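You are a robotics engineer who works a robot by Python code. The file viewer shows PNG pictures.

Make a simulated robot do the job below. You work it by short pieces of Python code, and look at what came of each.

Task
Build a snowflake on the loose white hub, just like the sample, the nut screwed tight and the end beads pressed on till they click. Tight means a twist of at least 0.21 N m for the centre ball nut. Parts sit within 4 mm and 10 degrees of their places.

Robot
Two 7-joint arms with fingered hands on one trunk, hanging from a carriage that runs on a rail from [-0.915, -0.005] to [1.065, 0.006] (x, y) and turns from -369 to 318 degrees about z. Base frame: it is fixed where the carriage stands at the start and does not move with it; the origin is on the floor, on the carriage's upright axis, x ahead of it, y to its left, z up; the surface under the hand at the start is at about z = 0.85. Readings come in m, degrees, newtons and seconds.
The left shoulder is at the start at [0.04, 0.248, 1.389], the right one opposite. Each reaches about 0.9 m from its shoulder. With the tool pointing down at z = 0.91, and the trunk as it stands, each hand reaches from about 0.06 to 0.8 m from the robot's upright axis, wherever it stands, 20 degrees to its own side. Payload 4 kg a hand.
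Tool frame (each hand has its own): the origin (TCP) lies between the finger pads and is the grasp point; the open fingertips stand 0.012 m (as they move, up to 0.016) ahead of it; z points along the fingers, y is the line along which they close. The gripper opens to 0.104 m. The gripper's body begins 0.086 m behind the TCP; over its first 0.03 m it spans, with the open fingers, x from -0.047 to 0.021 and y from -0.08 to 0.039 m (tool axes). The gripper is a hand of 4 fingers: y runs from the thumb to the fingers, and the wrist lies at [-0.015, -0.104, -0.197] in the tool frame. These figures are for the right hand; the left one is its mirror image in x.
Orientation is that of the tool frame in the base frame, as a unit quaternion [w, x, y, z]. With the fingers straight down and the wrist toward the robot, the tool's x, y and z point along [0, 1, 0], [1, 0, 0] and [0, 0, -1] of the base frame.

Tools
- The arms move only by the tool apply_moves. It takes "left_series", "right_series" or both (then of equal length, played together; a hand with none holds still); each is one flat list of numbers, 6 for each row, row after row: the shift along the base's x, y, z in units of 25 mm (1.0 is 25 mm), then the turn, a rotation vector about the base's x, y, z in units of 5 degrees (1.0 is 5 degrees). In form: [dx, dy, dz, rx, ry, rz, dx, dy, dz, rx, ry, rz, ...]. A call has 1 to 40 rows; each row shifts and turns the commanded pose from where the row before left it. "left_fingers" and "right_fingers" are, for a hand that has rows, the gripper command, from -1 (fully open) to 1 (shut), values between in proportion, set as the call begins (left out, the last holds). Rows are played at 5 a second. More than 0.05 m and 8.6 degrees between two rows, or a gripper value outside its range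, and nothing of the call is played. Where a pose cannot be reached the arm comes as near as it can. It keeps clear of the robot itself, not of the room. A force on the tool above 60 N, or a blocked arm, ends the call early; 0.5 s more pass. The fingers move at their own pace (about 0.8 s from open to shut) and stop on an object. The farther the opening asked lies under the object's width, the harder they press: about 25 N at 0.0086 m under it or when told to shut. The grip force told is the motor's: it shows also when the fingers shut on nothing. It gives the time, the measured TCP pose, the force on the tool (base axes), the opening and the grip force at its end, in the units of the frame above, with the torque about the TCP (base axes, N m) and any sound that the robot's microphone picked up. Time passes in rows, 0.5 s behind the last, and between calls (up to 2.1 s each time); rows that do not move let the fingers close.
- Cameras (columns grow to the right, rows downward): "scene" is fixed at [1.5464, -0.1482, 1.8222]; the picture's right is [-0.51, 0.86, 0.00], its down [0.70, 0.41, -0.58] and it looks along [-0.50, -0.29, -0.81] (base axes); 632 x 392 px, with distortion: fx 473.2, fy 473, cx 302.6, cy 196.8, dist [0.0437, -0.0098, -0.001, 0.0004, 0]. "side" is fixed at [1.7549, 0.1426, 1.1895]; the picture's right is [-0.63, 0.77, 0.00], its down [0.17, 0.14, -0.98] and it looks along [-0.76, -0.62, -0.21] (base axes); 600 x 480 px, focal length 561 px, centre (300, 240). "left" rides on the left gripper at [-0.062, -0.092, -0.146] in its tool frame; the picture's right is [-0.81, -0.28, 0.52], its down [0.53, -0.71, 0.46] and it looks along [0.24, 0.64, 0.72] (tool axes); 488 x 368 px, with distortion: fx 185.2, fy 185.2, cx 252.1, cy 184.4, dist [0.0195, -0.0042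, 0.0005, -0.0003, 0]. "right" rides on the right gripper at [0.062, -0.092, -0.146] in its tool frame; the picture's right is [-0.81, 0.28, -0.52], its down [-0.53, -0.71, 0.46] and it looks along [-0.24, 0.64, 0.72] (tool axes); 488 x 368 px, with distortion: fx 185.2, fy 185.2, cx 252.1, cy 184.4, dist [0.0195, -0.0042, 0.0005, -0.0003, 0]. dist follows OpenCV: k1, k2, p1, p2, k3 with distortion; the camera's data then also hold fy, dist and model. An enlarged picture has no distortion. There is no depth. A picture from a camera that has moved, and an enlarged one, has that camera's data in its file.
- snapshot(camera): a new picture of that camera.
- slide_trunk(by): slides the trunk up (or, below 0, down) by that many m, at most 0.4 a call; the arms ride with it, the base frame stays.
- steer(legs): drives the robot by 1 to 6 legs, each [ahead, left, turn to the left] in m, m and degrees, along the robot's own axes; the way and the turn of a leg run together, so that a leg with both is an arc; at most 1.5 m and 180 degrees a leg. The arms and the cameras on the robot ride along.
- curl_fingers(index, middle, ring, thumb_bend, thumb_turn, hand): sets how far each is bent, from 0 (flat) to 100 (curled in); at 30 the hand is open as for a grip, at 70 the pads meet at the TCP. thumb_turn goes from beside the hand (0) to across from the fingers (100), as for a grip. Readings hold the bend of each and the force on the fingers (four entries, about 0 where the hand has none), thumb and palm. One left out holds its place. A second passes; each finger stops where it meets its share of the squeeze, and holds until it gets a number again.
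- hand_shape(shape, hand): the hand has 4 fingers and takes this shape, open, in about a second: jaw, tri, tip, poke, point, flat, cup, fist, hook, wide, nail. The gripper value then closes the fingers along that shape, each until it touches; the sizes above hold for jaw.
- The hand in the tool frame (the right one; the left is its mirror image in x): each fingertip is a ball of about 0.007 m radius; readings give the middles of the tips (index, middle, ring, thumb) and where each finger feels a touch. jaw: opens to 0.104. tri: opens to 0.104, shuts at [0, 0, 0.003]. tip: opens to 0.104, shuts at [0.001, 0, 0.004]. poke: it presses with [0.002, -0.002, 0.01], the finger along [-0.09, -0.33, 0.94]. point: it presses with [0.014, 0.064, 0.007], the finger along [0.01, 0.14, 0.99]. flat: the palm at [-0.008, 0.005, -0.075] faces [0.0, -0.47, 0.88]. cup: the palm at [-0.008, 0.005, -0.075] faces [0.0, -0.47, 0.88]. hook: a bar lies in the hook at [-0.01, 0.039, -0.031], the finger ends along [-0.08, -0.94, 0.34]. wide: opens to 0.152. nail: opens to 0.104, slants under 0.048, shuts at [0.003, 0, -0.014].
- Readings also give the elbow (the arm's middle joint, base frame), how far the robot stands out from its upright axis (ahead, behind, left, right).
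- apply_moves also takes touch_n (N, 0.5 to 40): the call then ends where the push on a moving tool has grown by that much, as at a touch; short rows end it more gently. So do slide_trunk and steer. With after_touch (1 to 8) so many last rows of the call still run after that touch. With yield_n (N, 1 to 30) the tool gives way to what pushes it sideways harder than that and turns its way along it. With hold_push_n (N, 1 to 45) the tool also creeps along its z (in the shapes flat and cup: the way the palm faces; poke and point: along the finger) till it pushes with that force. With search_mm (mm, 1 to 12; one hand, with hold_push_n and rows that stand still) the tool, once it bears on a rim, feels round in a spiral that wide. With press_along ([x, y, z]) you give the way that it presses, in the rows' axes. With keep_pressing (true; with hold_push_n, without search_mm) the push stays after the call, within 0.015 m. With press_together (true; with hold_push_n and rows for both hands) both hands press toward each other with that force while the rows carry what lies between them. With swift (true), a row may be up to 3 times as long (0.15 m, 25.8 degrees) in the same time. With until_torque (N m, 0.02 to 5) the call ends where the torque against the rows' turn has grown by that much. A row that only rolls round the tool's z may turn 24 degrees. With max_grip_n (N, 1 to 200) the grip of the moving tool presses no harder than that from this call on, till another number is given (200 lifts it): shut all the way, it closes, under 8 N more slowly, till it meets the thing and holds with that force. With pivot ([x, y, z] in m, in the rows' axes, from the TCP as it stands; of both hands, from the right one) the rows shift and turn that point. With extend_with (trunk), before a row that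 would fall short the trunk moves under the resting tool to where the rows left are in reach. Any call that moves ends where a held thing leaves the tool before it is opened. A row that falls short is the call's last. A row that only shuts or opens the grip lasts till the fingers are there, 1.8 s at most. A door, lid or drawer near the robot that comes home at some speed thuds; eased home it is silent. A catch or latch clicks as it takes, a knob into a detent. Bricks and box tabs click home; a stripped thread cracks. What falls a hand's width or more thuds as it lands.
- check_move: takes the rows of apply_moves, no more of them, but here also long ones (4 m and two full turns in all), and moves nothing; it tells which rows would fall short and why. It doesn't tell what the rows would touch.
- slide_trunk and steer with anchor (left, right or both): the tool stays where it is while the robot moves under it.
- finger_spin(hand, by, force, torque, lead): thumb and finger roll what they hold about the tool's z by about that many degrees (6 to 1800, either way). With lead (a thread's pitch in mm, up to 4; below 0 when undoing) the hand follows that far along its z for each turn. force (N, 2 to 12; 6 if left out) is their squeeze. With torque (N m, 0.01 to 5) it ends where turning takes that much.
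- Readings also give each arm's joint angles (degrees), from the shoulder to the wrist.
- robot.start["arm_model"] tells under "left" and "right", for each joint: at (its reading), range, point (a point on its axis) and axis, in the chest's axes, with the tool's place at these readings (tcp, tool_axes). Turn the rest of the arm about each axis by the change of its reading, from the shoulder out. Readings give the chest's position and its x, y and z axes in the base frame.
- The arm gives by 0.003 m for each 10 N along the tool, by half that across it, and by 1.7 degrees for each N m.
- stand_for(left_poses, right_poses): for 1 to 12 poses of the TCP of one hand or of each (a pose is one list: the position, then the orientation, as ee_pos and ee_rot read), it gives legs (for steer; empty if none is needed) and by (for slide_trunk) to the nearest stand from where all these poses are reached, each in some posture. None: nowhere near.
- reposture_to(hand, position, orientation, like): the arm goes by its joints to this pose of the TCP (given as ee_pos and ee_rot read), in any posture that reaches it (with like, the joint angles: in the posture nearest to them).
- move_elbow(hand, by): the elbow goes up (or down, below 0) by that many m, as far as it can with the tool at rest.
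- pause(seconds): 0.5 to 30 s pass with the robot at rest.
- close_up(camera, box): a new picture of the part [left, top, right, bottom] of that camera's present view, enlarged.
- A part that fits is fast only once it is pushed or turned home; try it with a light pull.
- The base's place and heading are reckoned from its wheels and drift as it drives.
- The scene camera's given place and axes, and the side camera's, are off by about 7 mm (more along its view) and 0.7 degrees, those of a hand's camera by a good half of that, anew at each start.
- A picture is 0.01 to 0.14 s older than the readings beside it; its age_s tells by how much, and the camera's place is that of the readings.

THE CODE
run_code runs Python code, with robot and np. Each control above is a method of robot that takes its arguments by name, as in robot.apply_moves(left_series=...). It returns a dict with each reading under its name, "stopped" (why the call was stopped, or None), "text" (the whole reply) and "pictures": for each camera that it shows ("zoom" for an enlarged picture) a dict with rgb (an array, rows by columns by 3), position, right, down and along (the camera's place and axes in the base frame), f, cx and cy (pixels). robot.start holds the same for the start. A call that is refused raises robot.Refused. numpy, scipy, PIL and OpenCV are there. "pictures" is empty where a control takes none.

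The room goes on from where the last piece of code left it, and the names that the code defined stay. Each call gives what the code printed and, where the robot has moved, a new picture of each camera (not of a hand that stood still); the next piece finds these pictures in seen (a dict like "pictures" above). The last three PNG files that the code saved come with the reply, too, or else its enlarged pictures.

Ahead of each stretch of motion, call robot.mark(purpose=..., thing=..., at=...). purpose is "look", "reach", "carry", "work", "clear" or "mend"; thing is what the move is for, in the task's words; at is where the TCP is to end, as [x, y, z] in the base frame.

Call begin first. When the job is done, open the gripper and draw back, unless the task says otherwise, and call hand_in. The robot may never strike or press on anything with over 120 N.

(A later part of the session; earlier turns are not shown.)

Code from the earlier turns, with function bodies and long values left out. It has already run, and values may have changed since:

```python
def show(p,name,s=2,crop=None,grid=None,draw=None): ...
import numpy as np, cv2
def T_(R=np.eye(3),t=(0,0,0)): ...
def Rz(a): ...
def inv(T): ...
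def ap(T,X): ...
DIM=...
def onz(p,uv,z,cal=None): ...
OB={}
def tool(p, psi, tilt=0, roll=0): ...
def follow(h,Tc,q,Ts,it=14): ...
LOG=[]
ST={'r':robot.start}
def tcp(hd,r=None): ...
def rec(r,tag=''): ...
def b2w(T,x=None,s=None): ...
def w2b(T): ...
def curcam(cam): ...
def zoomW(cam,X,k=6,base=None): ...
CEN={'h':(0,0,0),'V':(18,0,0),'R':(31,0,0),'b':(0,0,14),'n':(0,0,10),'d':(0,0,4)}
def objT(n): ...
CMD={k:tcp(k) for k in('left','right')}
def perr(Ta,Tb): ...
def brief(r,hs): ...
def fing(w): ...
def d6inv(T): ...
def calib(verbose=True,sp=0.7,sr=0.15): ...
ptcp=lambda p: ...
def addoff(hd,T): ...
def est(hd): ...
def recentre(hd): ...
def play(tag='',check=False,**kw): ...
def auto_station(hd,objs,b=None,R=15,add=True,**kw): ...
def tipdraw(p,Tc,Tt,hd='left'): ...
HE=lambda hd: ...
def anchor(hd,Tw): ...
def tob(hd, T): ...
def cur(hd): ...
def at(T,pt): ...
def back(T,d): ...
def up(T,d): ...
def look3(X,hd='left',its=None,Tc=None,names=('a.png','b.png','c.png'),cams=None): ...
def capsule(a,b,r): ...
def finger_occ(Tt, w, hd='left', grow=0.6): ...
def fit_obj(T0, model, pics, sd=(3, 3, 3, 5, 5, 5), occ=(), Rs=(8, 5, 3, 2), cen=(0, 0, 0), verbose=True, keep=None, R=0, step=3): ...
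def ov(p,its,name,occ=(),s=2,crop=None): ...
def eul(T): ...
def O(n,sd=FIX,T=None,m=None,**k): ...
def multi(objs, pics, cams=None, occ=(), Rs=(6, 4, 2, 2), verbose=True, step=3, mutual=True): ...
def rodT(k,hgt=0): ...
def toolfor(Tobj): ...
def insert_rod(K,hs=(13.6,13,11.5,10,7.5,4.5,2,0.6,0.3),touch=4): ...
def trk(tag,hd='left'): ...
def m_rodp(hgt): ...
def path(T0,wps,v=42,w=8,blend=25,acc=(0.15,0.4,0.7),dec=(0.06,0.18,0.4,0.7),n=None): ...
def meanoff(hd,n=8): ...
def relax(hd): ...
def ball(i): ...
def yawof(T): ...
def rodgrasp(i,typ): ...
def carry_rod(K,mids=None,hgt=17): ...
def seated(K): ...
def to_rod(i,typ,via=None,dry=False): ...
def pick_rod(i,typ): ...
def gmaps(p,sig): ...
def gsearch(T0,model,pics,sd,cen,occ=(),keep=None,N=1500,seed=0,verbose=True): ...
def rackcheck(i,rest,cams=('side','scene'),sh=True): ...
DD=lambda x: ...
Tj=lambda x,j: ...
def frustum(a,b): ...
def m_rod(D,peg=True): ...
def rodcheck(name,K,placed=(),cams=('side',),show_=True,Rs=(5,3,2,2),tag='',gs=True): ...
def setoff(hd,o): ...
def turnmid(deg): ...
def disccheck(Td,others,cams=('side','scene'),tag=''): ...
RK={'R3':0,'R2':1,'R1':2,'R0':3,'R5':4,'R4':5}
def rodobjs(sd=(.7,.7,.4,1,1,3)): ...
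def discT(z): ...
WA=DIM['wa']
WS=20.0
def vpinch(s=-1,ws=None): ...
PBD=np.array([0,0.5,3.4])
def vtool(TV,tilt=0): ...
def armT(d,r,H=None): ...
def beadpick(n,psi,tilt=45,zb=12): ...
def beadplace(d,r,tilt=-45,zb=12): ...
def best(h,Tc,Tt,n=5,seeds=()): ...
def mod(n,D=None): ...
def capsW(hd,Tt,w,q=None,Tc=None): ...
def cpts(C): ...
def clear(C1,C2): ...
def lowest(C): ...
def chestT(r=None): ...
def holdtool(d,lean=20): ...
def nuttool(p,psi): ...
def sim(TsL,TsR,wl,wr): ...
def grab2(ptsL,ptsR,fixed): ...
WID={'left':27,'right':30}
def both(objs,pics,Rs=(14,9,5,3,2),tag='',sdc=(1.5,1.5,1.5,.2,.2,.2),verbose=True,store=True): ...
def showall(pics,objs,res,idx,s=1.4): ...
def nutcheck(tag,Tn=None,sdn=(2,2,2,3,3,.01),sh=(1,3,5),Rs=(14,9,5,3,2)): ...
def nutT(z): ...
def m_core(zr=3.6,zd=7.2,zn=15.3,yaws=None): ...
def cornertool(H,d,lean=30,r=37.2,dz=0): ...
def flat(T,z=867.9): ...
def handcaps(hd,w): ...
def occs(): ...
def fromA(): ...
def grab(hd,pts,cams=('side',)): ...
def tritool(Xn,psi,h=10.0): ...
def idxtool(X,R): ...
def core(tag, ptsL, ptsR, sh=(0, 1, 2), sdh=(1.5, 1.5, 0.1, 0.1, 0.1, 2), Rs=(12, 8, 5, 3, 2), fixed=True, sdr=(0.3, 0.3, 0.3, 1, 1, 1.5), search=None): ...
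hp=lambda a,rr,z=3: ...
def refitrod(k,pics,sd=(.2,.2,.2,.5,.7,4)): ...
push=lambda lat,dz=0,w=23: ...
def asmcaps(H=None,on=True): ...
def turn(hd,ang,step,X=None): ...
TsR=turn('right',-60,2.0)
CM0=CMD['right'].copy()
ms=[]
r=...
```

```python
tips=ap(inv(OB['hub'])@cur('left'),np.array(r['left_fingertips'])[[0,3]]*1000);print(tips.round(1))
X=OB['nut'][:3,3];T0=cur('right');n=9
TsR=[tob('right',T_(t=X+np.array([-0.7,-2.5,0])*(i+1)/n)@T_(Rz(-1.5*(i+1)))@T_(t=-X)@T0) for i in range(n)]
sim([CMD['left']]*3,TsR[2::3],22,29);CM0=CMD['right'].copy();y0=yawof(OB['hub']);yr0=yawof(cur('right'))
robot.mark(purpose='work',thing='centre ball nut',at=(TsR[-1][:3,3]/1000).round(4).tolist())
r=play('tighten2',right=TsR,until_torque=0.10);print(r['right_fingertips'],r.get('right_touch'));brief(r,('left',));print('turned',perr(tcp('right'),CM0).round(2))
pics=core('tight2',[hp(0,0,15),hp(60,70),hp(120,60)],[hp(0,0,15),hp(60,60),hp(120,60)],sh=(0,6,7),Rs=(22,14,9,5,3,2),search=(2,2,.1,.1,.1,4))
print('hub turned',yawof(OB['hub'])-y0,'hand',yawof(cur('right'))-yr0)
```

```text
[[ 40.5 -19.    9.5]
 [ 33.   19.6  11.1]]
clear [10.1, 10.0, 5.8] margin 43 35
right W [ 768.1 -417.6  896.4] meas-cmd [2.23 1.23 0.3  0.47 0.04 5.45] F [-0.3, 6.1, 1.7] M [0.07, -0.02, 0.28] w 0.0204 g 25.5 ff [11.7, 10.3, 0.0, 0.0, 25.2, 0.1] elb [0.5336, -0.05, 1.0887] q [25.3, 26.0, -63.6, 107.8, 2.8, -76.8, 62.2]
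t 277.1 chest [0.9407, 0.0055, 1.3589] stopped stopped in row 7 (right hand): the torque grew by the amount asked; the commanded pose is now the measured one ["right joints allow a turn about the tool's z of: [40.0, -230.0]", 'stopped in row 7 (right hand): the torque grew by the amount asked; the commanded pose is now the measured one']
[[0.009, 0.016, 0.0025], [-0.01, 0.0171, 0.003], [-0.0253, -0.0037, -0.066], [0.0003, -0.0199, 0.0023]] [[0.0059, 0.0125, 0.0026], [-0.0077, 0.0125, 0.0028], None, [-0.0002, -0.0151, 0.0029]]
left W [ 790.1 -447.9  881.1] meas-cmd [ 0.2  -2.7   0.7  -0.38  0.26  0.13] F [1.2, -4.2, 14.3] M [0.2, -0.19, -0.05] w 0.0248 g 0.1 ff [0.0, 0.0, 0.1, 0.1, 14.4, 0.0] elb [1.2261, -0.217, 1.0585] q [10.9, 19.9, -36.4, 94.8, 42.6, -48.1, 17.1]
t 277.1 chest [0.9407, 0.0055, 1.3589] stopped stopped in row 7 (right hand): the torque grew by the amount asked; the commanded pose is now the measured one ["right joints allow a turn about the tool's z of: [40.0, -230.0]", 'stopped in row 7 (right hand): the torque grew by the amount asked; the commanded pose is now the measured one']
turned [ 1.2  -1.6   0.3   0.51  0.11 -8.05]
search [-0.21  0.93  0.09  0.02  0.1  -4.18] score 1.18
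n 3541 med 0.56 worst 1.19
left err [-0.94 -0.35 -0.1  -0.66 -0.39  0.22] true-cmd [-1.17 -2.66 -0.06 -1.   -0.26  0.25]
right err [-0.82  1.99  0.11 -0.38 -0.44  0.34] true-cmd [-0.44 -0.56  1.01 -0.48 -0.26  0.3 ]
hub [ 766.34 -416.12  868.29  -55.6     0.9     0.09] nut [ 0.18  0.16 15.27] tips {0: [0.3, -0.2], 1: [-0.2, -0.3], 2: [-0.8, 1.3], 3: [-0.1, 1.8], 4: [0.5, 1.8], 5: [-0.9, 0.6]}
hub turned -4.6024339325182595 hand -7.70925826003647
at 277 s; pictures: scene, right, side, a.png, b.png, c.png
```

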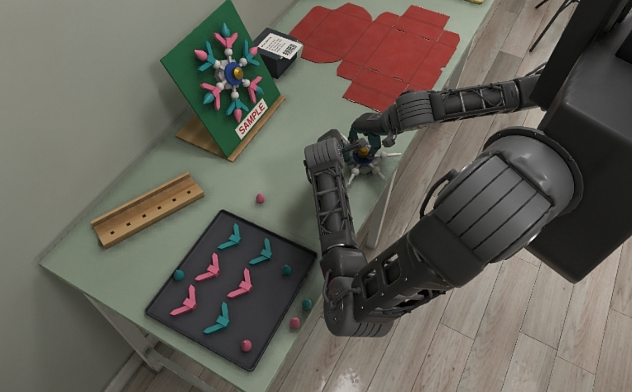

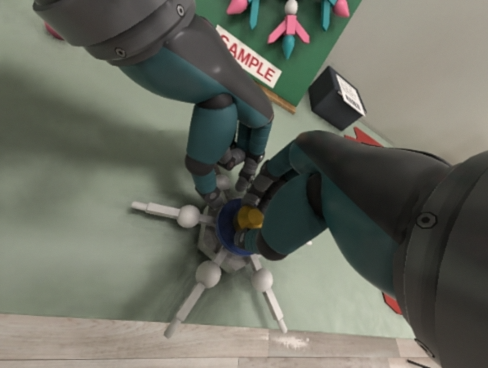

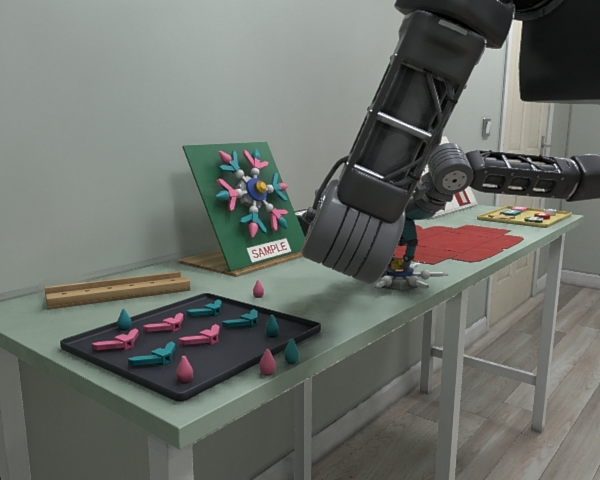

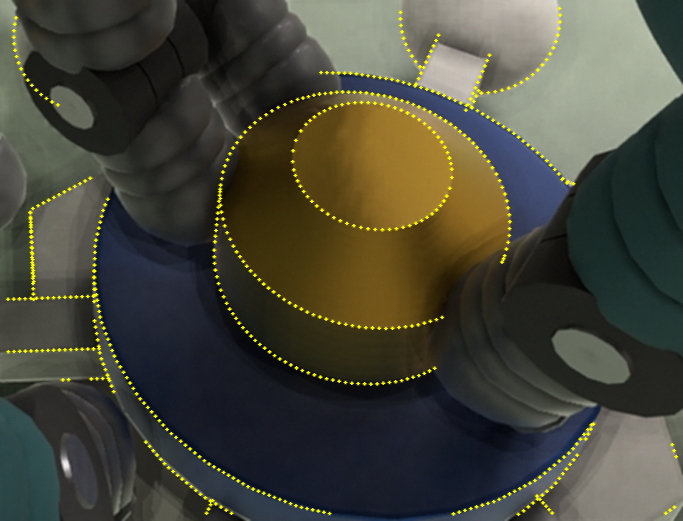

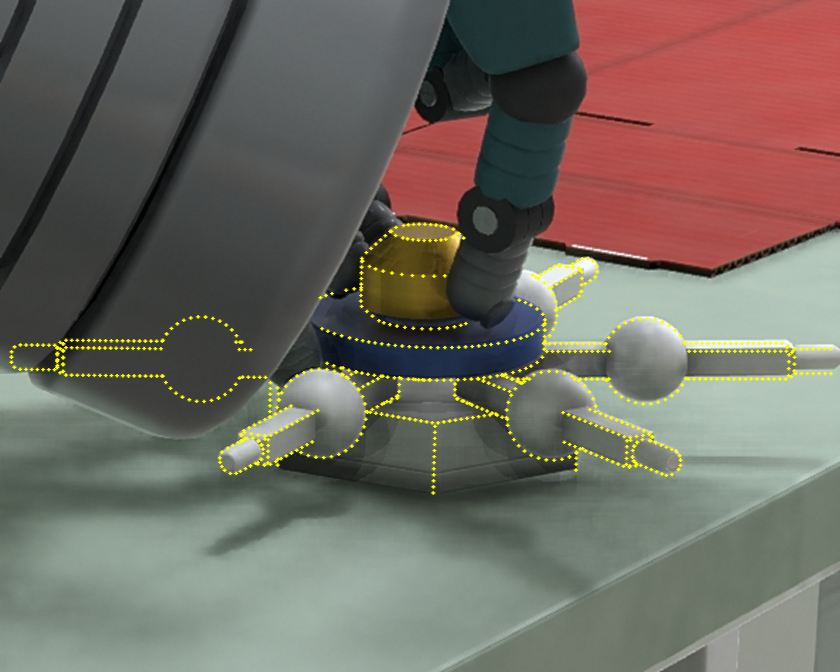

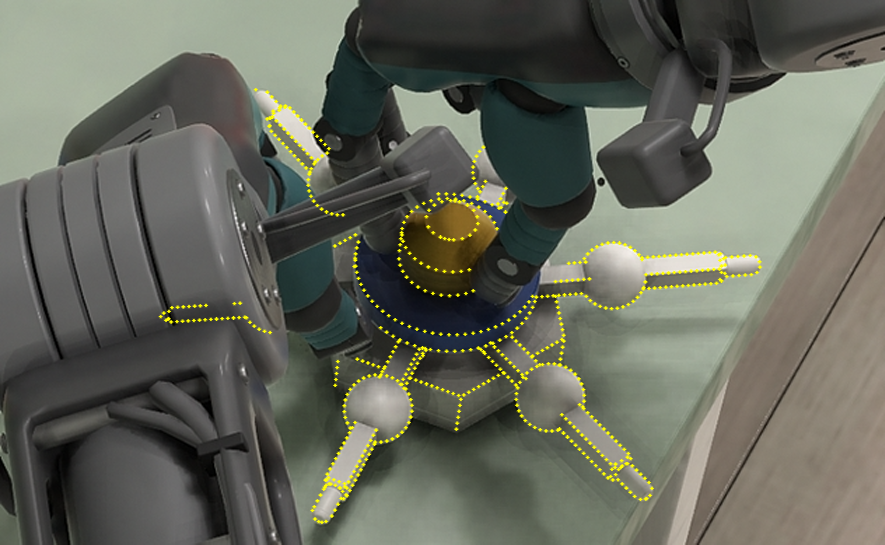

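```python
b=curcam('scene');print('red corner',onz(b,[376,106],850) if True else '', onz(b,[340,97],850))
LOOSE=['VP1','VP2','VP3','VT1','VT2','VT3','bT1','bT2','bT3','bP1','bP2','bP3']
def partcaps(n,T=None):
    T=objT(n) if T is None else T
    if n[0]=='V': return [(ap(T,(6,0,0)),ap(T,(18,0,0)),9.)]+[(ap(T,(DIM['wx'],s*7.5,0)),ap(T,(DIM['wx']+35*np.cos(np.radians(WA)),s*(7.5+35*np.sin(np.radians(WA))),0)),5.8) for s in(1,-1)]
    return [(ap(T,(0,0,9)),ap(T,(0,0,14)),10.5),(ap(T,(0,0,14)),ap(T,(0,0,29)),5.)]
def envcaps(skip=()): return [c for n in LOOSE if n not in skip for c in partcaps(n)]
Tc=chestT();qL=ST['r']['left_joint angles'];qR=ST['r']['right_joint angles']
Hn=T_(Rz(0),(800,-465,867.9));Xn=Hn[:3,3]+[0,0,15.1]
def armF(d,r): return T_(Rz(d),Hn[:3,3])@T_(t=(r,0,3.8))
def ikL(T): return follow('left',Tc,qL,path(CMD['left'],[w2b(T)]))[-1]
def ikR(T): return follow('right',Tc,qR,path(CMD['right'],[w2b(T)]))[-1]
for psi in(-80,-90,-100,-110):
    TR=tritool(Xn,psi);oR=ikR(TR);row=[]
    for a in(43,103):
        d=psi+a
        for nm,TL,w in(('V',vtool(armF(d,63.8),-10),12),('b',at(tool(armF(d,101)[:3,3],d-90,-45),PBD),21)):
            oL=ikL(TL);row.append((d,nm,clear(capsW('left',w2b(TL),w,oL[0],Tc),capsW('right',w2b(TR),29,oR[0],Tc))[0].item(),int(oL[2])))
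    print(psi,int(oR[2]),row)
for n in LOOSE[:6]:
    TL=vtool(objT(n),-10);o=ikL(TL);print(n,eul(objT(n)),'m',int(o[2]),round(o[1],2),np.round(o[0]),clear(capsW('left',TL,22),envcaps([n])),clear(capsW('left',TL,22),partcaps(n)))
print(WS,WA,vpinch())
```

```text
red corner [ 552.8546 -475.5726  850.    ] [ 572.6873 -584.421   850.    ]
-80 45 [(-37, 'V', 28.9, 48), (-37, 'b', 66.4, 51), (23, 'V', 22.9, 33), (23, 'b', 48.2, 30)]
-90 43 [(-47, 'V', 28.9, 43), (-47, 'b', 66.4, 46), (13, 'V', 22.9, 36), (13, 'b', 48.2, 31)]
-100 40 [(-57, 'V', 28.9, 37), (-57, 'b', 66.4, 41), (3, 'V', 22.9, 41), (3, 'b', 48.2, 34)]
-110 34 [(-67, 'V', 28.9, 28), (-67, 'b', 66.4, 26), (-7, 'V', 22.9, 47), (-7, 'b', 48.2, 39)]
VP1 [1318.12 -546.12  861.59  -87.57    0.      0.  ] m 16 0.0 [  50.   47.  -66.   34.   98.  -99. -137.] (np.float64(17.9), 8, 16) (np.float64(3.7), 0, 2)
VP2 [1228.45 -550.08  861.63  -87.54    0.      0.  ] m 19 0.0 [  51.   44.  -67.   43.  100.  -95. -125.] (np.float64(18.1), 0, 13) (np.float64(3.7), 0, 2)
VP3 [1224.61 -465.42  861.59  -87.58    0.      0.  ] m 26 0.0 [  36.   58.  -60.   74.  101.  -88. -112.] (np.float64(18.0), 0, 10) (np.float64(3.7), 0, 2)
VT1 [1314.39 -461.33  861.6   -87.57    0.      0.  ] m 24 0.0 [  31.   64.  -56.   69.  102.  -91. -123.] (np.float64(18.2), 0, 7) (np.float64(3.7), 0, 2)
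VT2 [1134.89 -469.38  861.61  -87.59    0.      0.  ] m 28 0.0 [  41.   50.  -64.   74.  100.  -86. -103.] (np.float64(30.5), 4, 12) (np.float64(3.7), 0, 2)
VT3 [1138.68 -554.12  861.62  -87.55    0.      0.  ] m 21 0.0 [  52.   36.  -67.   44.   99.  -93. -117.] (np.float64(44.0), 1, 14) (np.float64(3.7), 0, 2)
20.0 50.8464967968949 [ 22.7839 -23.0091   0.9   ]
at 277 s; pictures: none, as the robot has not moved
```

```python
def Vgrasp(n,dz=0.6): return up(vtool(objT(n),-10),dz)
T0=cur('left');dv=Rz(-42)[:,0]
W1=T_(t=dv*3+[0,0,15])@T0;W2=T_(t=dv*32+[0,0,52])@T0
G=Vgrasp('VT3');Hov=back(G,26);W3=up(Hov,28)
a=path(CMD['left'],[tob('left',W1)],v=4.5,acc=(.4,.7),dec=())
setoffL=np.array([0.3,-0.2,-0.1,0,-0.1,-0.05])
TsL=a+path(a[-1],[tob('left',W2),w2b(W3),w2b(Hov)],v=40,w=8,blend=25,acc=(.2,.4,.7))
X=OB['nut'][:3,3];R0=cur('right');R1=T_(t=X)@T_(Rz(9))@T_(t=-X)@R0
ph=ap(inv(R0),X+[0,0,10]);print('nut in right',ph.round(2))
R2=at(tool(np.r_[800,-465,ap(R0,ph)[2]],-95),ph)
b1=path(CMD['right'],[tob('right',R1)],n=4)
TsR=b1+[b1[-1]]*5+path(b1[-1],[tob('right',R2)],v=10,w=3)
print(len(a),len(TsL),len(TsR));TsR+=[TsR[-1]]*(len(TsL)-len(TsR))
sim(TsL,TsR,23,29);print([clear(capsW('left',b2w(T),23),envcaps())[0].item() for T in TsL])
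play(check=True,left=TsL,right=TsR)
```

```text
nut in right [-1.44 -1.36  3.84]
5 24 20
clear [9.0, 7.8, 6.4, 4.8, 2.8, 3.5, 10.6, 27.0, 49.9, 70.6, 89.2, 104.5, 118.5, 131.8, 144.2, 156.9, 173.1, 192.2, 212.7, 231.2, 244.2, 247.6, 247.7, 247.8] margin 19 35
[163.2, 164.1, 165.4, 166.7, 168.2, 167.8, 167.8, 164.1, 147.8, 134.3, 122.1, 104.6, 86.1, 68.6, 53.4, 44.5, 45.7, 44.8, 47.1, 41.9, 38.4, 26.5, 20.5, 18.6]
24 rows: every row is in reach
left fingertips at the last pose, as now bent (base frame): [[1.103, -0.561, 0.88], [1.106, -0.59, 0.929], [1.095, -0.604, 0.934], [1.128, -0.59, 0.882]]
right fingertips at the last pose, as now bent (base frame): [[0.81, -0.476, 0.894], [0.792, -0.475, 0.894], [0.779, -0.454, 0.963], [0.806, -0.44, 0.894]]
at 277 s; pictures: scene, side
```

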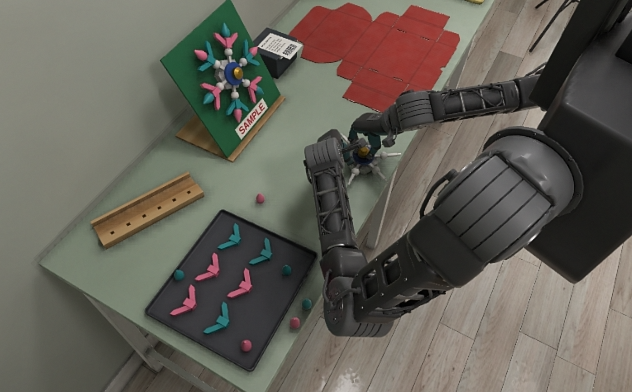

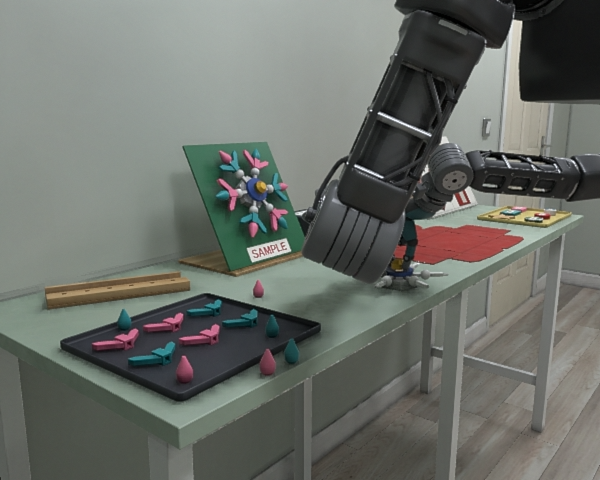

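```python
import re
def aim(hd):
    # the robot's commanded pose, from the fingertips that a dry run reports
    ft=np.array(ST['r'][hd+'_fingertips'])*1000;E=[]
    for s in np.random.RandomState(1).uniform(-1,1,(5,3)):
        t=robot.check_move(**{hd+'_series':list(s/25)+[0,0,0]})['text'];l=[x for x in t.split('\n') if x.startswith(hd+' fingertips')][0]
        E.append(np.array(eval(l.split(': ')[1]))*1000-s)
    E=np.mean(E,0);d=E-ap(CMD[hd],ft);return d
for hd in('left','right'): print(hd,aim(hd).round(1),aim(hd).mean(0).round(2),'true-cmd',perr(cur(hd),b2w(CMD[hd])).round(2))
```

```text
left [[ 0.1  2.5 -9.2]
 [ 0.6  2.5 -9.1]
 [ 0.4  3.8 -8.6]
 [ 1.1  3.  -9.1]] [ 0.54  2.93 -9.01] true-cmd [-0.98 -2.56  0.14 -1.07 -0.32  0.33]
right [[-1.2  0.7 -0.1]
 [-0.3  1.   0.5]
 [ 0.4  1.5  0.3]
 [-0.5  0.8 -0.4]] [-0.4   0.98  0.1 ] true-cmd [-0.37 -0.47  1.03 -0.67 -0.27  0.3 ]
at 277 s; pictures: scene, side
```

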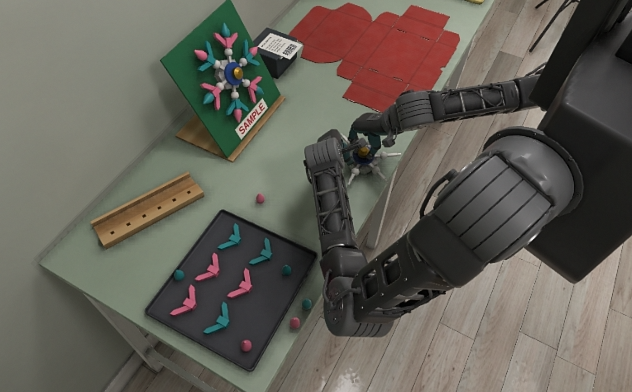

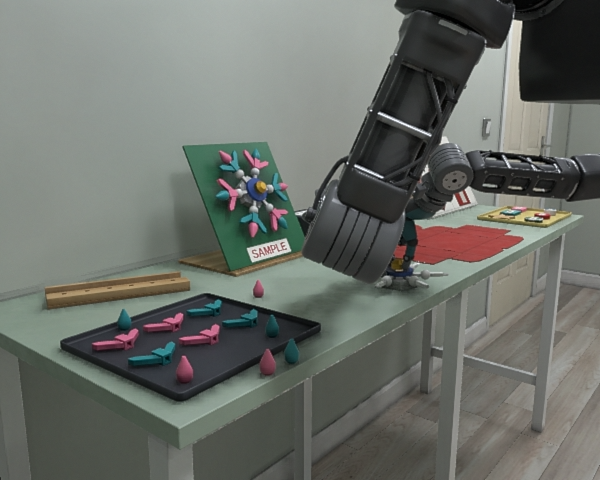

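```python
def resync(hd,o=None):
    Tw=cur(hd);CMD[hd]=T_(t=aim(hd).mean(0))@CMD[hd]
    if o is None: anchor(hd,Tw)
    else: setoff(hd,o)
T0=cur('left');resync('left',setoffL);resync('right')
W0=T_(t=[0,1.5,2])@T0;W1=T_(t=dv*8+[0,0,13])@T0;W2=T_(t=dv*36+[0,0,50])@T0
a=path(CMD['left'],[tob('left',W0)],v=4,acc=(.6,),dec=());a+=path(a[-1],[tob('left',W1)],v=7,acc=(.7,),dec=())
TsL=a+path(a[-1],[tob('left',W2),tob('left',W3),tob('left',Hov)],v=40,w=8,blend=25,acc=(.3,.5,.75))
b1=path(CMD['right'],[tob('right',R1)],n=4)
TsR=b1+[b1[-1]]*6+path(b1[-1],[tob('right',R2)],v=10,w=3);TsR+=[TsR[-1]]*(len(TsL)-len(TsR))
sim(TsL,TsR,23,29)
robot.mark(purpose='reach',thing='teal V piece',at=(TsL[-1][:3,3]/1000).round(4).tolist())
r=play('toV1',left=TsL,right=TsR);print(r['left_fingertips'],r['right_fingertips'])
```

```text
clear [13.2, 11.6, 10.5, 9.7, 10.0, 9.8, 9.7, 12.2, 21.3, 39.1, 58.2, 76.0, 91.1, 103.5, 117.0, 129.4, 141.1, 155.6, 173.4, 193.4, 214.2, 232.5, 245.0, 248.2, 248.3, 248.3] margin 19 35
left W [1112.6 -581.7  893.4] meas-cmd [-0.23 -0.23  1.12 -0.24  0.5  -0.19] F [1.0, -0.4, -0.5] M [-0.01, 0.01, 0.01] w 0.0237 g 0.0 ff [0.0, 0.0, 0.0, 0.1, 0.1, 0.1] elb [1.2531, -0.3634, 1.1759] q [45.0, 33.9, -43.6, 48.6, 81.6, -102.7, -113.8]
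right W [ 801.  -465.9  896. ] meas-cmd [-0.3  -0.82 -0.43 -0.26  0.19 -0.3 ] F [0.3, -0.7, -0.3] M [-0.04, -0.02, 0.03] w 0.022 g 17.6 ff [8.3, 8.1, 0.0, 0.1, 15.2, 0.1] elb [0.5635, -0.0938, 1.0936] q [30.7, 18.6, -64.6, 97.4, 6.1, -71.9, 54.4]
t 282.7 chest [0.9399, 0.0055, 1.3588] stopped None ["left joints allow a turn about the tool's z of: [60.0, -310.0]", "right joints allow a turn about the tool's z of: [80.0, -200.0]"]
[[0.0001, 0.0188, 0.0036], [0.0086, -0.0039, -0.0471], [0.0257, -0.0063, -0.0553], [-0.0002, -0.02, 0.003]] [[0.009, 0.0185, 0.003], [-0.0086, 0.017, 0.0031], [-0.0253, -0.0037, -0.066], [0.0005, -0.0181, 0.0032]]
at 283 s; pictures: scene, right, left, side
```

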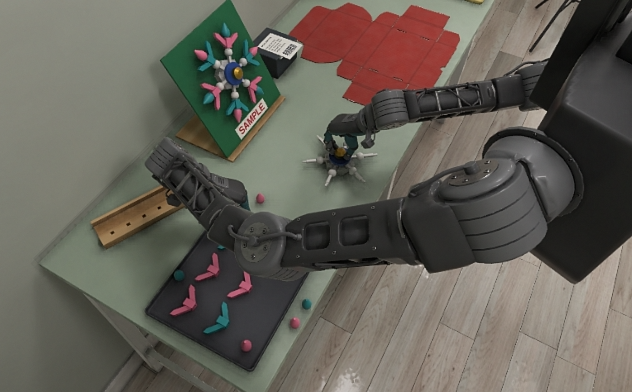

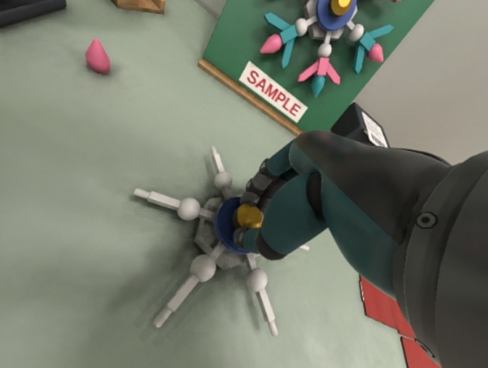

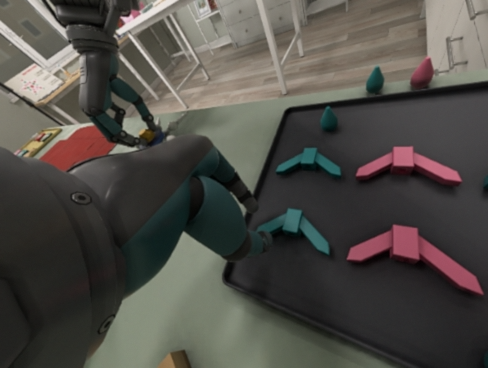

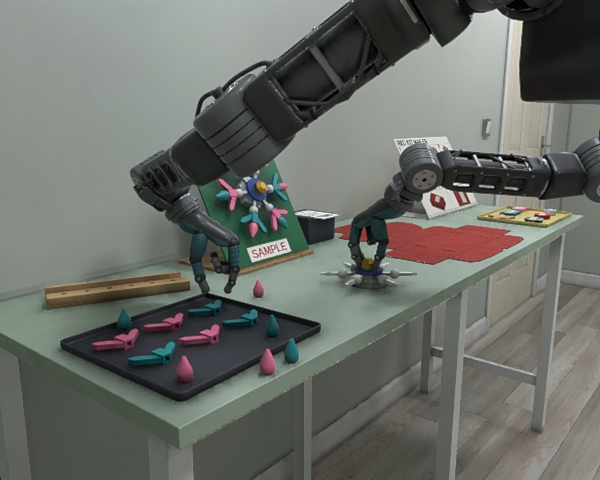

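```python
def lookparts(n,others,tag,sh=(0,),Rs=(12,8,5,3,2),cams=('side','scene')):
    X=ap(objT(n),CEN[n[0]]);pics=grab2([X]+[ap(objT(m),CEN[m[0]]) for m in others],[],[(c,X) for c in cams])
    sd=lambda m,k:(k,k,.1,.1,.1,k*2) if m[0]=='V' else (k,k,.1,.1,.1,.01)
    objs=[O(n,sd(n,.6))]+[O(m,sd(m,.15)) for m in others]
    T0=objT(n).copy();res=both(objs,pics,Rs,tag=tag);print(n,eul(res[n]),'moved',perr(res[n],T0).round(2))
    if sh: showall(pics,objs,res,sh)
    return pics
pics=lookparts('VT3',['VT2','VP2','VP3'],'hovV1',sh=None)
ov(pics[0],[(objT('VT3'),mod('VT3'))],'a.png',occs(),1.5)
b=curcam('left');b['Twc']=cur('left')@HE('left')
for uv in([283,112],[262,180],[224,272],[232,287],[330,335]): print(uv,onz(b,uv,863))
p=zoomW('side',np.array([1105,-575,860]),6);show(p,'b.png',1.5,grid=50)
# predicted hub
Hp=T_(Rz(-55.6+9-1),(800,-465,867.9));Hold=objT('hub')
for n in list(RK)+['disc','nut']: OB[n]=Hp@inv(Hold)@objT(n)
OB['A']=Hp;fromA()
pics=core('set',[],[hp(0,70),hp(60,70),hp(120,70),hp(180,60)],sh=None,search=(2,2,.1,.1,.1,5),Rs=(16,10,6,3,2))
ov(pics[0],[(objT(n),m_rod(DIM,False)) for n in RK],'c.png',occs(),1.5);print('right',eul(cur('right')))
```

```text
n 2641 med 0.6 worst 1.44
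left err [ 0.4  -0.84 -1.28 -0.28 -0.35  0.31] true-cmd [ 0.7  -1.04 -1.38 -0.28 -0.45  0.26]
VT3 [1139.09 -553.36  861.84  -86.73   -0.03    0.09] moved [ 0.41  0.76  0.22 -0.03 -0.1   0.81]
[283, 112] [1070.3422 -389.5126  863.    ]
[262, 180] [1084.5219 -520.6075  863.    ]
[224, 272] [1086.1589 -635.7747  863.    ]
[232, 287] [1101.159  -644.5114  863.    ]
[330, 335] [1190.4703 -642.5194  863.    ]
search [ 2.14 -1.57  0.06  0.1   0.1  -5.48] score 1.49
n 2324 med 0.53 worst 0.65
right err [-1.05 -0.72  0.37 -0.29  0.15 -0.22] true-cmd [-1.02 -2.17  1.3  -0.96 -0.11  0.09]
hub [ 800.66 -467.57  868.23  -53.1     0.53    0.34] nut [ 0.05  0.07 15.24] tips {0: [0.4, 0.1], 1: [0.1, 0.8], 2: [-0.4, 1.1], 3: [-0.2, 1.1], 4: [0.0, 0.1], 5: [-1.1, -0.2]}
right [ 800.58 -467.62  897.19   -5.34    0.29  179.93]
at 283 s; pictures: a.png, b.png, c.png
```

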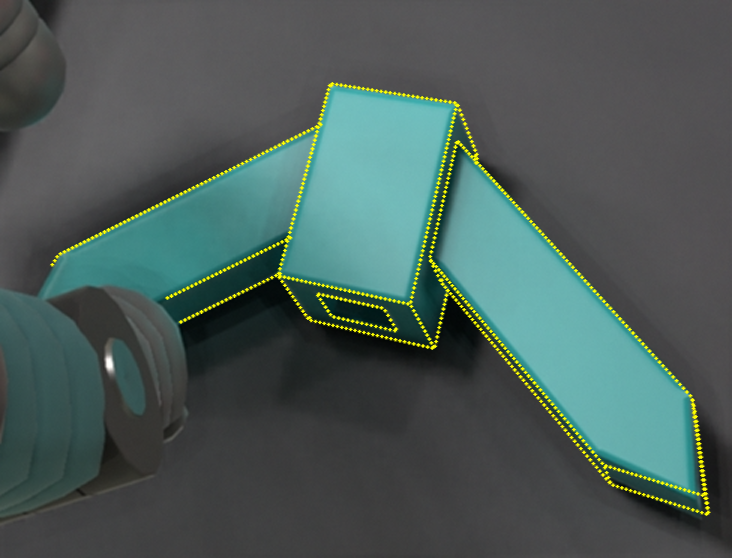

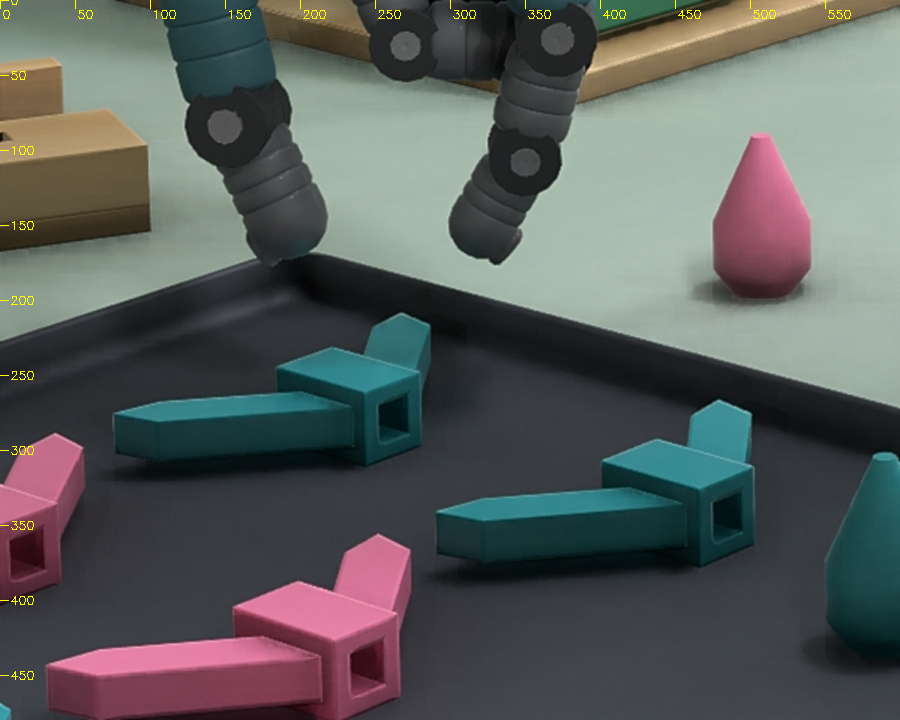

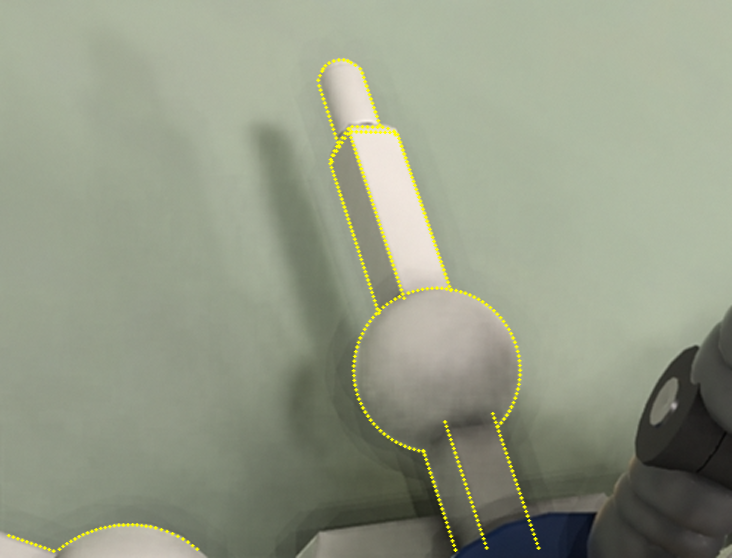

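```python
def flatV(n): OB[n]=T_(Rz(yawof(objT(n))),[*objT(n)[:2,3],861.6])
flatV('VT3');G=Vgrasp('VT3',0.8)
TsL=path(CMD['left'],[tob('left',G)],v=10)
TsR=path(CMD['right'],[up(CMD['right'],-5.5)],n=len(TsL))
robot.mark(purpose='reach',thing='teal V piece',at=(TsL[-1][:3,3]/1000).round(4).tolist())
r=play('downV1',left=TsL,right=TsR);print(r.get('left_touch'),r.get('right_touch'))
pics=lookparts('VT3',['VT2','VP2','VP3'],'downV1',sh=None)
print('pinch point in tool',ap(inv(cur('left'))@objT('VT3'),vpinch()).round(2))
ov(pics[0],[(objT('VT3'),mod('VT3'))],'a.png',occs(),1.5);ov(pics[4],[(objT('VT3'),mod('VT3'))],'b.png',occs(),1.5)
```

```text
left W [1116.6 -579.8  867.7] meas-cmd [-0.01 -2.67 -0.41  0.08  0.36 -0.14] F [0.1, -0.2, -0.3] M [0.0, 0.01, 0.01] w 0.0237 g 0.1 ff [0.0, 0.1, 0.0, 0.0, 0.0, 0.1] elb [1.2419, -0.367, 1.1699] q [44.6, 32.1, -43.9, 43.8, 80.8, -100.8, -116.9]
right W [ 802.6 -466.5  894.8] meas-cmd [ 1.3  -1.52  3.87 -0.49  0.09 -0.07] F [0.4, 2.5, 7.7] M [-0.07, 0.0, 0.01] w 0.022 g 25.1 ff [11.4, 13.7, 0.0, 0.0, 24.5, 0.1] elb [0.5641, -0.0951, 1.0929] q [30.5, 18.5, -64.6, 97.1, 5.7, -71.4, 54.5]
t 284.2 chest [0.9397, 0.0054, 1.3589] stopped None ["left joints allow a turn about the tool's z of: [60.0, -310.0]", "right joints allow a turn about the tool's z of: [80.0, -170.0]"]
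None [[0.0064, 0.013, 0.0027], [-0.0067, 0.0139, 0.0027], None, [0.0001, -0.0142, 0.0032]]
n 3177 med 0.48 worst 0.99
left err [-0.45 -0.44  0.39 -0.04  0.7  -0.36] true-cmd [ 0.25 -1.48 -1.   -0.32  0.24 -0.1 ]
VT3 [1138.97 -553.59  861.8   -87.35   -0.05    0.03] moved [-0.12 -0.23  0.2  -0.04 -0.03 -0.62]
pinch point in tool [-0.22  0.75  4.53]
at 284 s; pictures: scene, left, side, a.png, b.png
```

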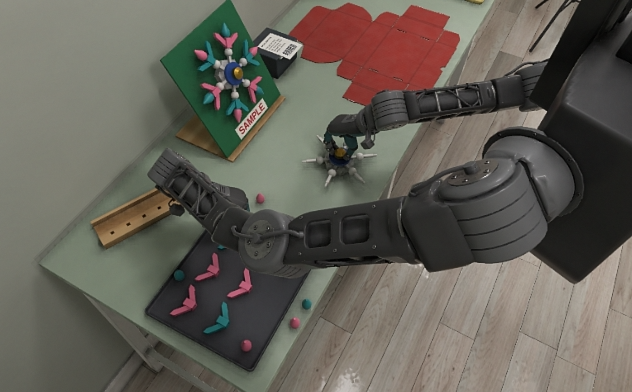

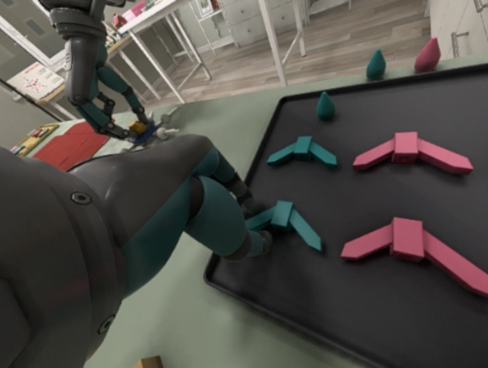

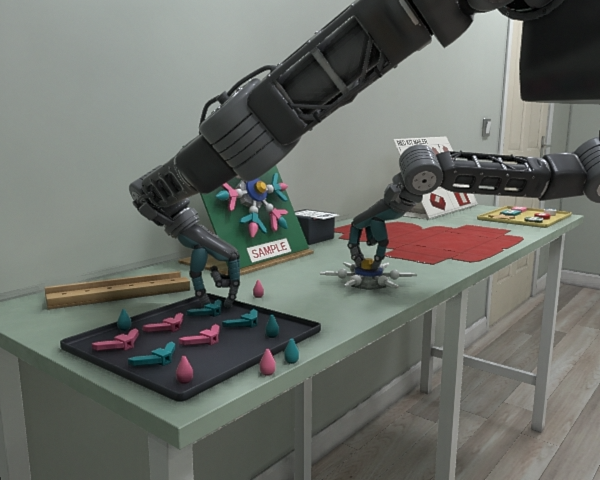

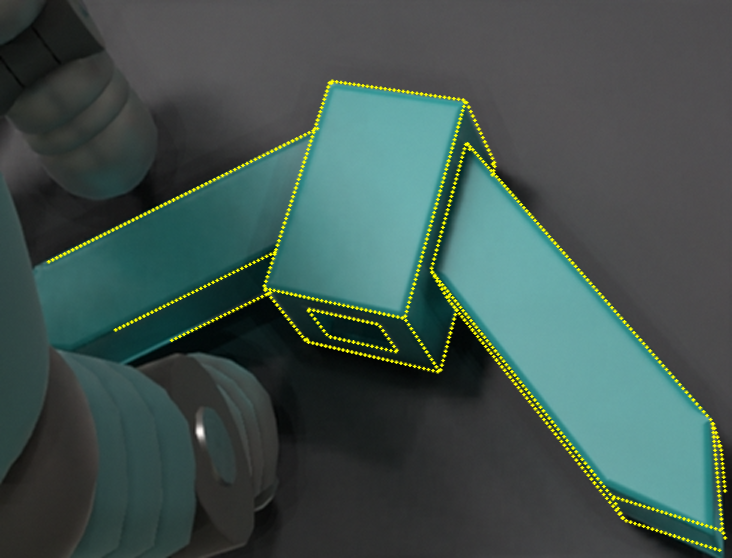

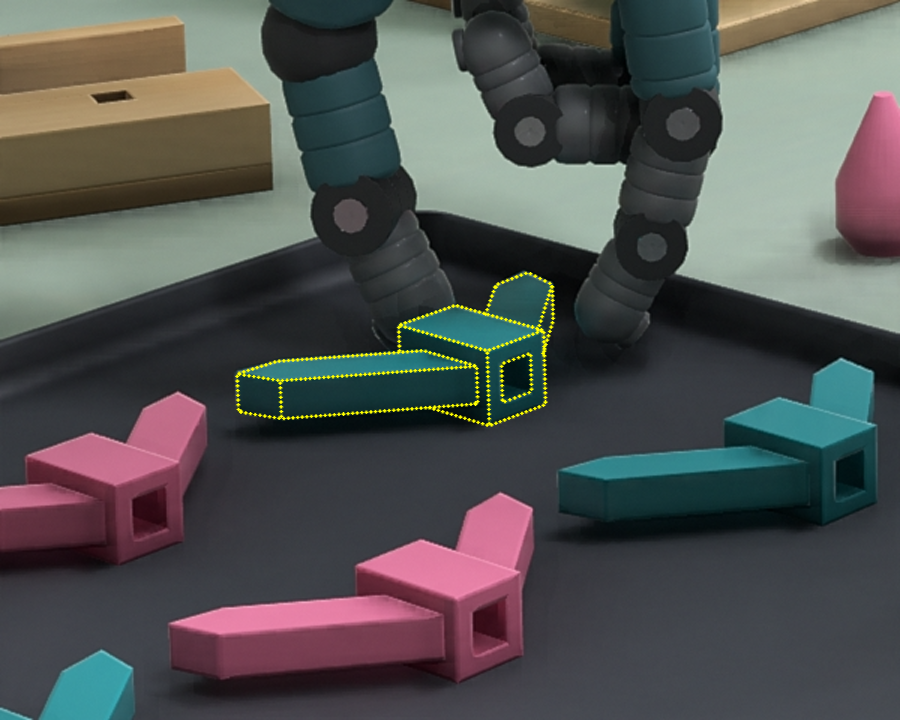

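```python
T1=tob('left',up(cur('left'),-0.7))
r=play('closeV1',left=[T1]*3,left_fingers=1.0,max_grip_n=16);WID['left']=11;print(r['left_fingertips'],r.get('left_touch'))
def heldfit(n,others,tag,sd=(1.5,1.5,1,3,3,4),Rs=(14,9,5,3,2),cams=('side','scene')):
    X=ap(objT(n),CEN[n[0]]);pics=grab2([X]+[ap(objT(m),CEN[m[0]]) for m in others],[],[(c,X) for c in cams])
    objs=[O(n,sd)]+[O(m,(.1,.1,.1,.1,.1,.2)) for m in others];T0=objT(n).copy()
    res=both(objs,pics,Rs,tag=tag,store=False);OB[n]=res[n];print(n,eul(res[n]),'moved',perr(res[n],T0).round(2));return pics
pics=heldfit('VT3',['VT2','VP2','VP3'],'closeV1')
INH=inv(cur('left'))@objT('VT3');print('pinch point in tool',ap(INH,vpinch()).round(2))
ov(pics[0],[(objT('VT3'),mod('VT3'))],'a.png',occs(),1.5);ov(pics[4],[(objT('VT3'),mod('VT3'))],'b.png',occs(),1.5)
```

```text
left W [1116.2 -576.6  867.3] meas-cmd [-0.41  0.53 -0.11 -0.02  0.32 -0.15] F [0.0, -0.4, -0.2] M [-0.01, 0.0, 0.02] w 0.0057 g 16.1 ff [15.3, 0.1, 0.1, 0.1, 15.2, 0.0] elb [1.2419, -0.367, 1.1699] q [44.5, 32.2, -43.9, 43.8, 80.7, -100.7, -116.9]
t 286.1 chest [0.9398, 0.0053, 1.3588] stopped None ["left joints allow a turn about the tool's z of: [60.0, -310.0]"]
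[[-0.0024, 0.007, 0.0038], [0.0088, -0.004, -0.0562], [0.0251, -0.0064, -0.0645], [0.0005, -0.012, 0.0023]] [[-0.0002, 0.0044, 0.0035], None, None, [-0.0004, -0.007, 0.0025]]
n 2933 med 0.5 worst 1.04
left err [ 0.74 -0.76  0.16  0.34  0.22 -0.02] true-cmd [ 0.99 -2.25 -0.84  0.02  0.47 -0.12]
VT3 [1141.29 -555.5   863.19  -87.29   -0.69    2.07] moved [ 2.31 -1.91  1.39 -0.55 -2.07  0.07]
pinch point in tool [-0.83 -1.18  3.23]
at 286 s; pictures: scene, left, side, a.png, b.png
```

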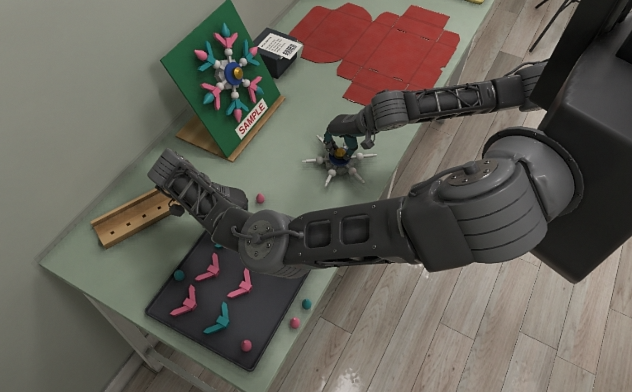

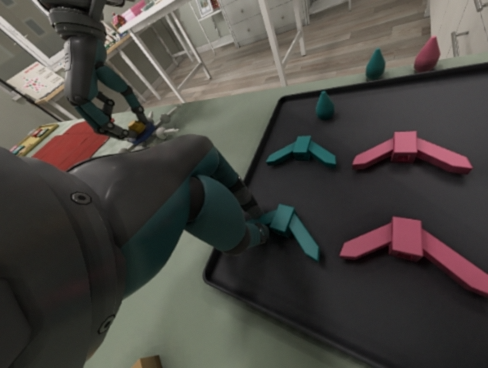

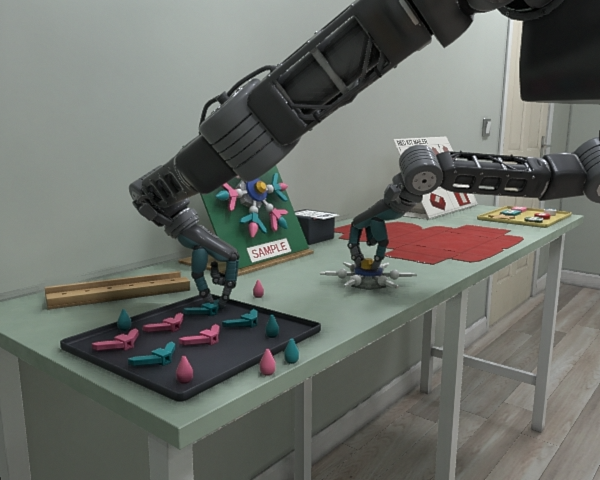

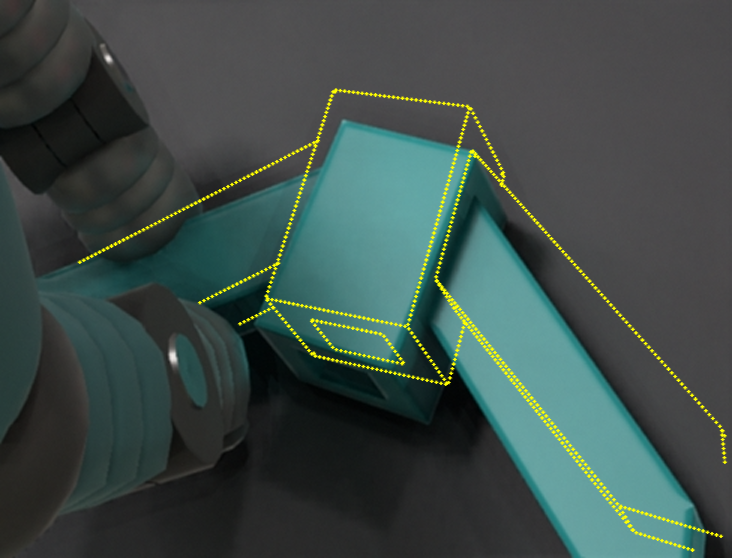

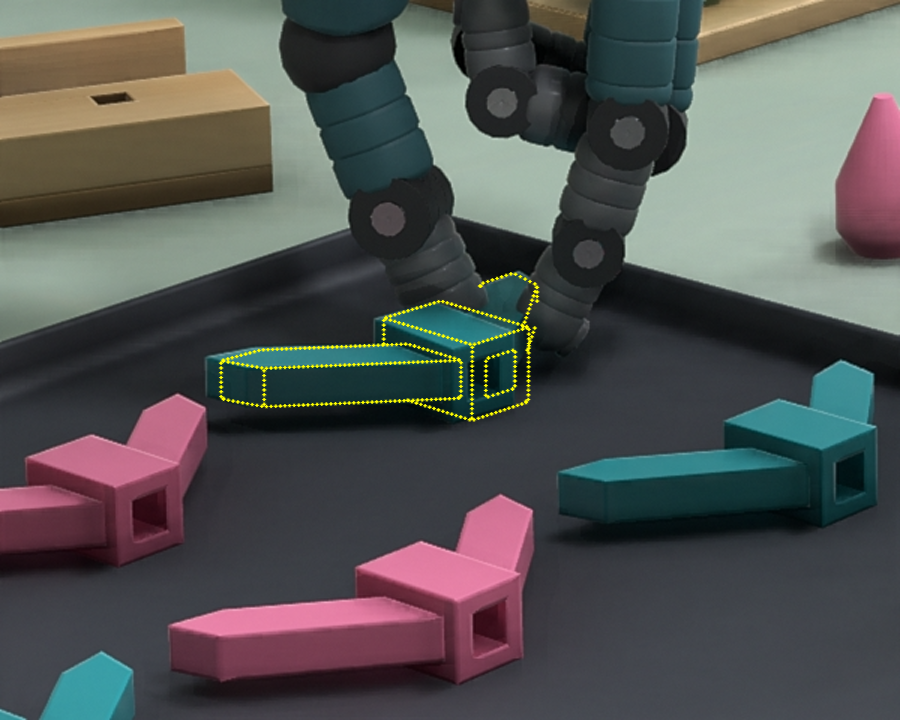

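```python
def heldfit(n,others,tag,T0=None,sd=(2.5,2.5,1.5,4,4,6),cams=('side','scene'),pics=None):
    T0=objT(n).copy() if T0 is None else T0;X=ap(T0,CEN[n[0]])
    if pics is None: pics=grab2([X]+[ap(objT(m),CEN[m[0]]) for m in others],[],[(c,X) for c in cams])
    cen=vpinch() if n[0]=='V' else (0,0,12)
    T=gsearch(T0,mod(n),[pics[0]]+pics[len(others)+1:],sd,cen,occ=occs())
    objs=[O(n,(1,1,1,2,2,2),T=T)]+[O(m,(.1,.1,.1,.1,.1,.2)) for m in others]
    res=both(objs,pics,(8,5,3,2),tag=tag,store=False);OB[n]=res[n];print(n,eul(res[n]),'moved',perr(res[n],T0).round(2));return pics
pics=heldfit('VT3',['VT2','VP2','VP3'],'closeV1',T0=T_(Rz(-87.35),(1139,-553.6,861.6)),pics=pics)
INH=inv(cur('left'))@objT('VT3');print('pinch point in tool',ap(INH,vpinch()).round(2))
ov(pics[0],[(objT('VT3'),mod('VT3'))],'a.png',occs(),1.5);ov(pics[4],[(objT('VT3'),mod('VT3'))],'b.png',occs(),1.5)
```

```text
search [ 3.03  1.34  0.07  1.33 -1.03 -5.39] score 1.95
n 3352 med 0.45 worst 0.65
left err [-0.05  0.03  0.1   0.01  0.04 -0.03] true-cmd [ 0.93 -2.22 -0.73  0.02  0.5  -0.15]
VT3 [1142.75 -558.87  862.07  -92.81   -0.97    1.03] moved [ 3.75 -5.27  0.47 -0.97 -1.03 -5.45]
pinch point in tool [ 0.54 -1.61  3.69]
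at 286 s; pictures: a.png, b.png
```

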